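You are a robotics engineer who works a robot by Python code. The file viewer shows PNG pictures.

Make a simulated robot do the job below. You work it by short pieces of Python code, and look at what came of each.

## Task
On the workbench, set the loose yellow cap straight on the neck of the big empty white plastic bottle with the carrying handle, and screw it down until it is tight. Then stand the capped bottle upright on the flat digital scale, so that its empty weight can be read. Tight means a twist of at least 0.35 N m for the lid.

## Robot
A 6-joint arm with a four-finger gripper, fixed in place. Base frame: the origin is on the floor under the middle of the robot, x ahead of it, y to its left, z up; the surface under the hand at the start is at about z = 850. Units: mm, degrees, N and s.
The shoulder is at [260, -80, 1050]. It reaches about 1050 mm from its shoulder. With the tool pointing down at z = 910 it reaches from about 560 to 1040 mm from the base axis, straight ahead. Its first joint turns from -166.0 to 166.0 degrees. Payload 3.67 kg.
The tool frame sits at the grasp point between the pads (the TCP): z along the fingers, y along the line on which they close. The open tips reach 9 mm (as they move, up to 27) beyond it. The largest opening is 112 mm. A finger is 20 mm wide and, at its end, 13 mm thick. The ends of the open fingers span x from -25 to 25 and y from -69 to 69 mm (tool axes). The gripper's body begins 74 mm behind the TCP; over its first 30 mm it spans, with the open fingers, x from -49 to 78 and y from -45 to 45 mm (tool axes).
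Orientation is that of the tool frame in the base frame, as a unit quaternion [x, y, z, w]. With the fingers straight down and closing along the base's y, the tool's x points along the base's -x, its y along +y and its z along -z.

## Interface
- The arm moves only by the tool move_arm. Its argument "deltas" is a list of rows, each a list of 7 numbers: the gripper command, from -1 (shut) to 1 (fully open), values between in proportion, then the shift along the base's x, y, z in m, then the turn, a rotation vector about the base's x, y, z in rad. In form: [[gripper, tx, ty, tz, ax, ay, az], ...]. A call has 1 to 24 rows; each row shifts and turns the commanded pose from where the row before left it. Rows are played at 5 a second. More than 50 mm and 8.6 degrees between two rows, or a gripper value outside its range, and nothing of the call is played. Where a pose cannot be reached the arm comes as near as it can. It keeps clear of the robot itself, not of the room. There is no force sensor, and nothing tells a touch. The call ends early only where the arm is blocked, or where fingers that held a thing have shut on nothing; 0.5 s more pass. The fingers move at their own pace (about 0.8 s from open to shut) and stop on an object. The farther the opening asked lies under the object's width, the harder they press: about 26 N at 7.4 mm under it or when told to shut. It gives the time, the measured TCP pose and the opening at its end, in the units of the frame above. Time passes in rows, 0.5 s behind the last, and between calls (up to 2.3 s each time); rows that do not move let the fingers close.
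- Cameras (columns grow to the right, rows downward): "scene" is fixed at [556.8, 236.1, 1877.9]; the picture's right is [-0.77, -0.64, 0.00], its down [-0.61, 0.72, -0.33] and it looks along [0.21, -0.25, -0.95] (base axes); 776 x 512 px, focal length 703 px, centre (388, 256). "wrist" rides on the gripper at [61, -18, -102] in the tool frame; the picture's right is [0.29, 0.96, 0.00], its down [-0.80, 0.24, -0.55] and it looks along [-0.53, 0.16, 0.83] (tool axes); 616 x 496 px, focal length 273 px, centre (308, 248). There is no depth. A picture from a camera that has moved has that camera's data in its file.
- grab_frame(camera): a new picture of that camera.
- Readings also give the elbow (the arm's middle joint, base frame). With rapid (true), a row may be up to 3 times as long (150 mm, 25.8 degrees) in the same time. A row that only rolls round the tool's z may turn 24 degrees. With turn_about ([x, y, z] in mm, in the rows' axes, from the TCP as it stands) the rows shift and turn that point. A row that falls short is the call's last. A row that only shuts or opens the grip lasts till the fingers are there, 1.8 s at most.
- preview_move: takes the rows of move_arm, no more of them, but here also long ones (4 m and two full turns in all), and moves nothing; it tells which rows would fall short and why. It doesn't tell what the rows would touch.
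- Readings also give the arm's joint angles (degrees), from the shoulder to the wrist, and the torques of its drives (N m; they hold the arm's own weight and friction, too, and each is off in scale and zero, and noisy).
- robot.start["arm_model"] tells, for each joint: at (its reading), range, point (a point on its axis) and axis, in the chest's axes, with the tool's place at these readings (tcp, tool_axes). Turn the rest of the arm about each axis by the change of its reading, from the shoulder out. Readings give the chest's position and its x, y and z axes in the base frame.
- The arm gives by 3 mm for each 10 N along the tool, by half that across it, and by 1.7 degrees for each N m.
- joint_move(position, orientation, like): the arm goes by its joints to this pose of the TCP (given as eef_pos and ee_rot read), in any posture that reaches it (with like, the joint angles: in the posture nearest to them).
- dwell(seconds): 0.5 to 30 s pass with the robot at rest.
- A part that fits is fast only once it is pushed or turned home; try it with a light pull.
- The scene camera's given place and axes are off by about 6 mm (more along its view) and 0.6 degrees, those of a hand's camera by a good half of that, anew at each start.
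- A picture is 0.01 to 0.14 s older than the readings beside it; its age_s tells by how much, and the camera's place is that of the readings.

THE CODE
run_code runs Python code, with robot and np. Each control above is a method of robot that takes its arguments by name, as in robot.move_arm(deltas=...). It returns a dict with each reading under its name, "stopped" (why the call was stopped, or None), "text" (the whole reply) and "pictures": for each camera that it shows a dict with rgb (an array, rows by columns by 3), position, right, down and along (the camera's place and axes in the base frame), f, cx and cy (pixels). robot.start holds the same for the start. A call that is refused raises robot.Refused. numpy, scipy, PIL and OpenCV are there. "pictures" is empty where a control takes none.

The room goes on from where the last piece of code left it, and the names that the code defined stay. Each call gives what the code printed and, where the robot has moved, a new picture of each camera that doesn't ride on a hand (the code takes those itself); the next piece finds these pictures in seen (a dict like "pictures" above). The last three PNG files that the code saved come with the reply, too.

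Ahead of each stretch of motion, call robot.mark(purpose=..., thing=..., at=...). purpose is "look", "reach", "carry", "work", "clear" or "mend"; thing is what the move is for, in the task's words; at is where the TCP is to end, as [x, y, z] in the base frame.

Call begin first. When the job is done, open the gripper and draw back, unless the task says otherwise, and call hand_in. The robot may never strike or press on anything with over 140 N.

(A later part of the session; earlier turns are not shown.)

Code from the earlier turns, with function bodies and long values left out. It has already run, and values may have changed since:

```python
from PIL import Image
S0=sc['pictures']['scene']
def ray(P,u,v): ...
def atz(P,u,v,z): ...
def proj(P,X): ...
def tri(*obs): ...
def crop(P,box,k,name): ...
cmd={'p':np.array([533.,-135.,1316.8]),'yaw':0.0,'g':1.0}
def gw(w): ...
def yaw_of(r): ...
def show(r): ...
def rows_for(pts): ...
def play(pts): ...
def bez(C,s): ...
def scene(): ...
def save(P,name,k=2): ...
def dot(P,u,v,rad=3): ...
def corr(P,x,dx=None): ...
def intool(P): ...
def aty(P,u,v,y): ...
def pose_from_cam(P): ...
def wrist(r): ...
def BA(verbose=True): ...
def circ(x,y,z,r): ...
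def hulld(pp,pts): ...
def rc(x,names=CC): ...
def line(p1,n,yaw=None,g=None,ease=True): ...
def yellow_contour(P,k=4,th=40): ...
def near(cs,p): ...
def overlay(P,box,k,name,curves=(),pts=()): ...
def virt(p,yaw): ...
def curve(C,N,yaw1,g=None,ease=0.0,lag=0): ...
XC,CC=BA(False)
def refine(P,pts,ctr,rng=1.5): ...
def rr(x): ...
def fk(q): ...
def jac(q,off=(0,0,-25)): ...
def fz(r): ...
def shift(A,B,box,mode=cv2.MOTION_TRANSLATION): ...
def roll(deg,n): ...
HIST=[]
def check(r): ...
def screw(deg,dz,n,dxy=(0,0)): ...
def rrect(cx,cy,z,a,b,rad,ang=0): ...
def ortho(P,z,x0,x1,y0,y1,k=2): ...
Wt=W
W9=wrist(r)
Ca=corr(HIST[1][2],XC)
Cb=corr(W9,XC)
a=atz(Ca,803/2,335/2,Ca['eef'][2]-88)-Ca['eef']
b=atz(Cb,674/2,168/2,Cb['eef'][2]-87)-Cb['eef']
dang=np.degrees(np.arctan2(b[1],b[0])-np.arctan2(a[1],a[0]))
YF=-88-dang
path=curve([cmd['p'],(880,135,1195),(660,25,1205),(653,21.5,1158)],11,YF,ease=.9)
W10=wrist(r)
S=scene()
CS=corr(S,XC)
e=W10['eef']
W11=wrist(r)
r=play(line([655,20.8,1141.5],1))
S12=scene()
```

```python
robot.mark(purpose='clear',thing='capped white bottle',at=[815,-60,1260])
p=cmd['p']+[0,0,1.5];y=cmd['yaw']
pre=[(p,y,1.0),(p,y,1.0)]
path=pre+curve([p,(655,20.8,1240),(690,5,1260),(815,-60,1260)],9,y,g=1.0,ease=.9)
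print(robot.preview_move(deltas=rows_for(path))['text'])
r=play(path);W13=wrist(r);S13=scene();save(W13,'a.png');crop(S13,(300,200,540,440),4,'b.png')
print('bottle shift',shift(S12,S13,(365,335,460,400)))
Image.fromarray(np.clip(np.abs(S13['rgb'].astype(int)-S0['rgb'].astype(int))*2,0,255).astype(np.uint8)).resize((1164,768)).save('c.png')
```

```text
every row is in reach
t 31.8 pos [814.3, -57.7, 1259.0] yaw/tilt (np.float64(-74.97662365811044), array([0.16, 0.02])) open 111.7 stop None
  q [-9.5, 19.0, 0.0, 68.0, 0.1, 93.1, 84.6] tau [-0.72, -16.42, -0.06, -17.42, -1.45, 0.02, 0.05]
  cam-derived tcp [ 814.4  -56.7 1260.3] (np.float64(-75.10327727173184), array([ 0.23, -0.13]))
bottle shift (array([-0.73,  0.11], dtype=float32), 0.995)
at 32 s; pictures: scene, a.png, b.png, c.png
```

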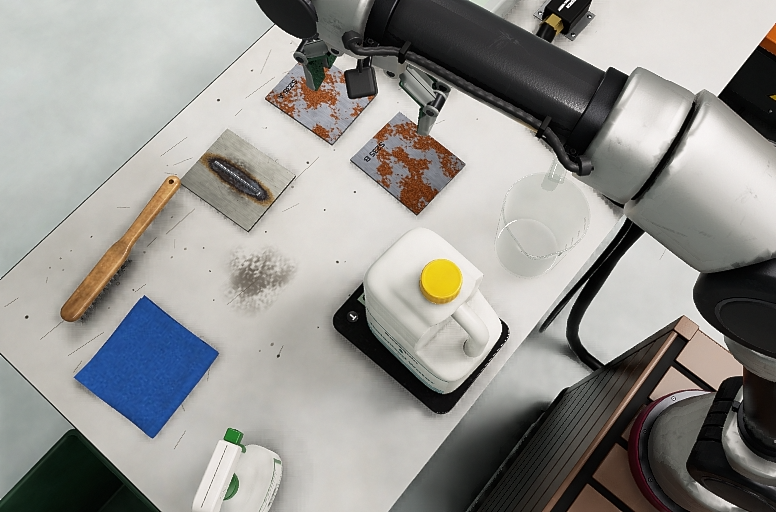

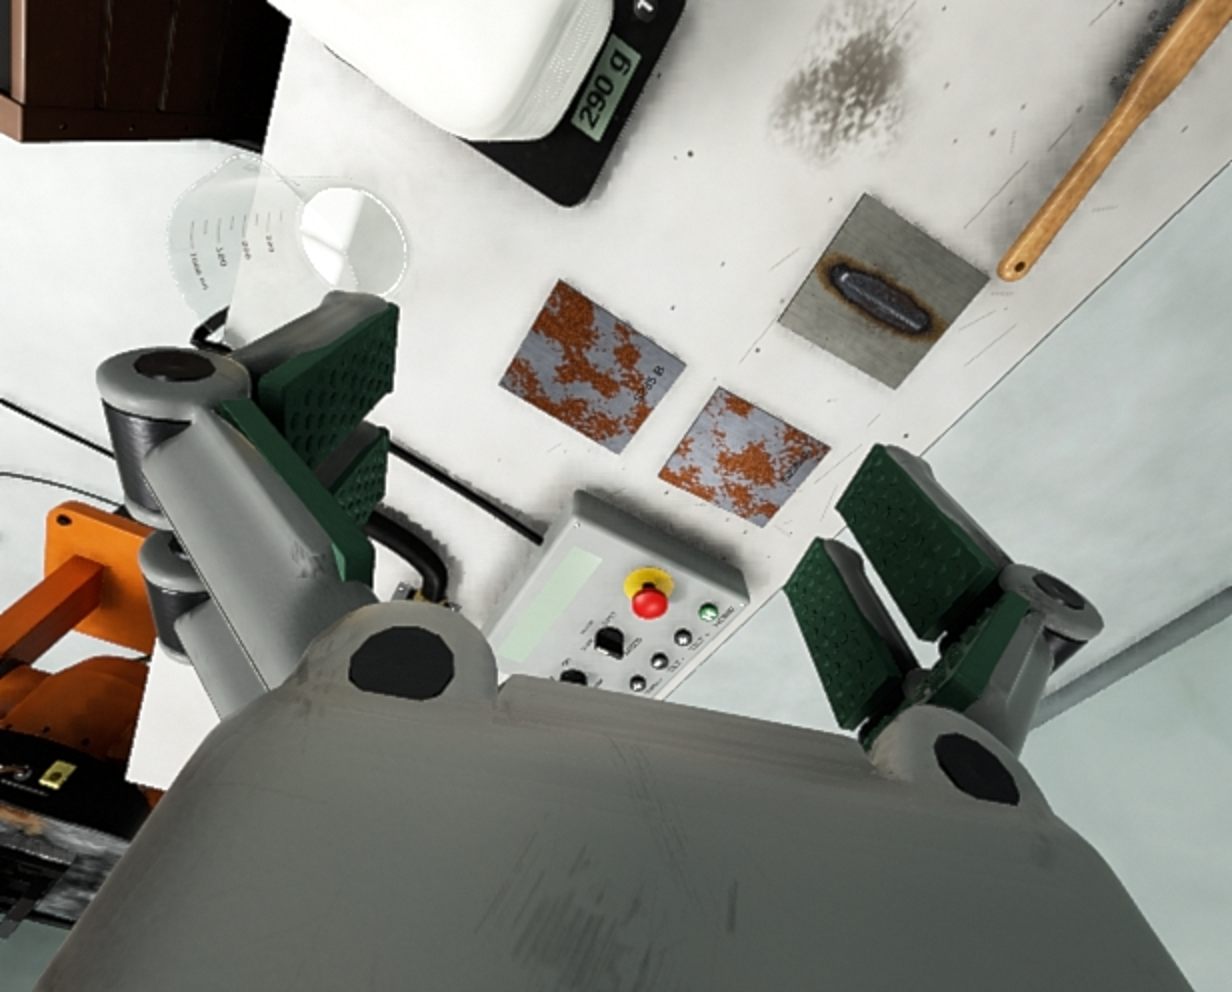

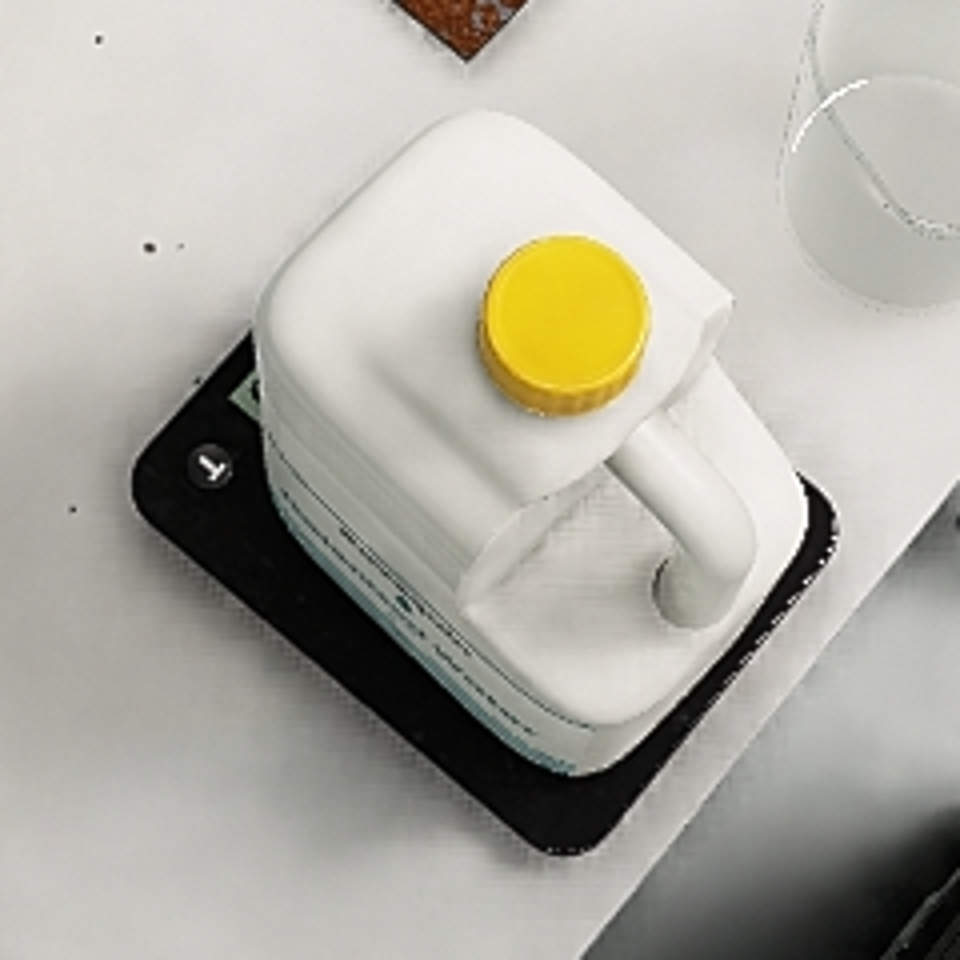

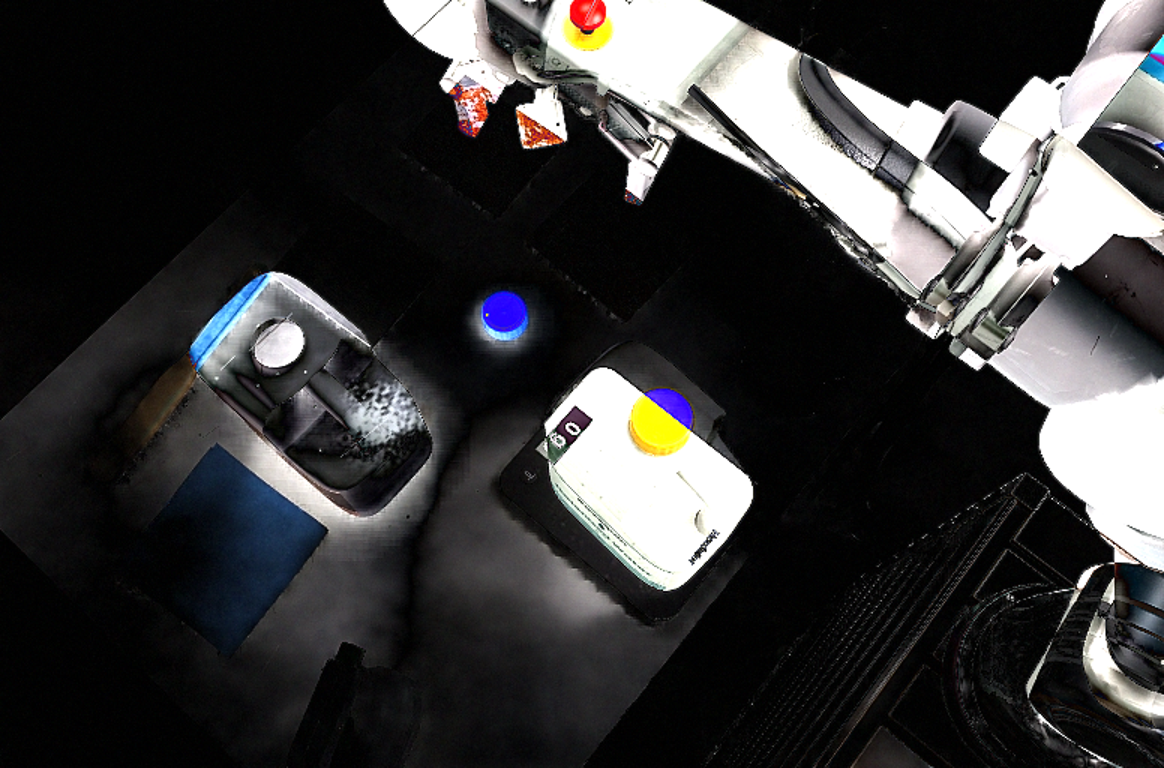

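Request:
hand_in()

```text
Handed in.
```

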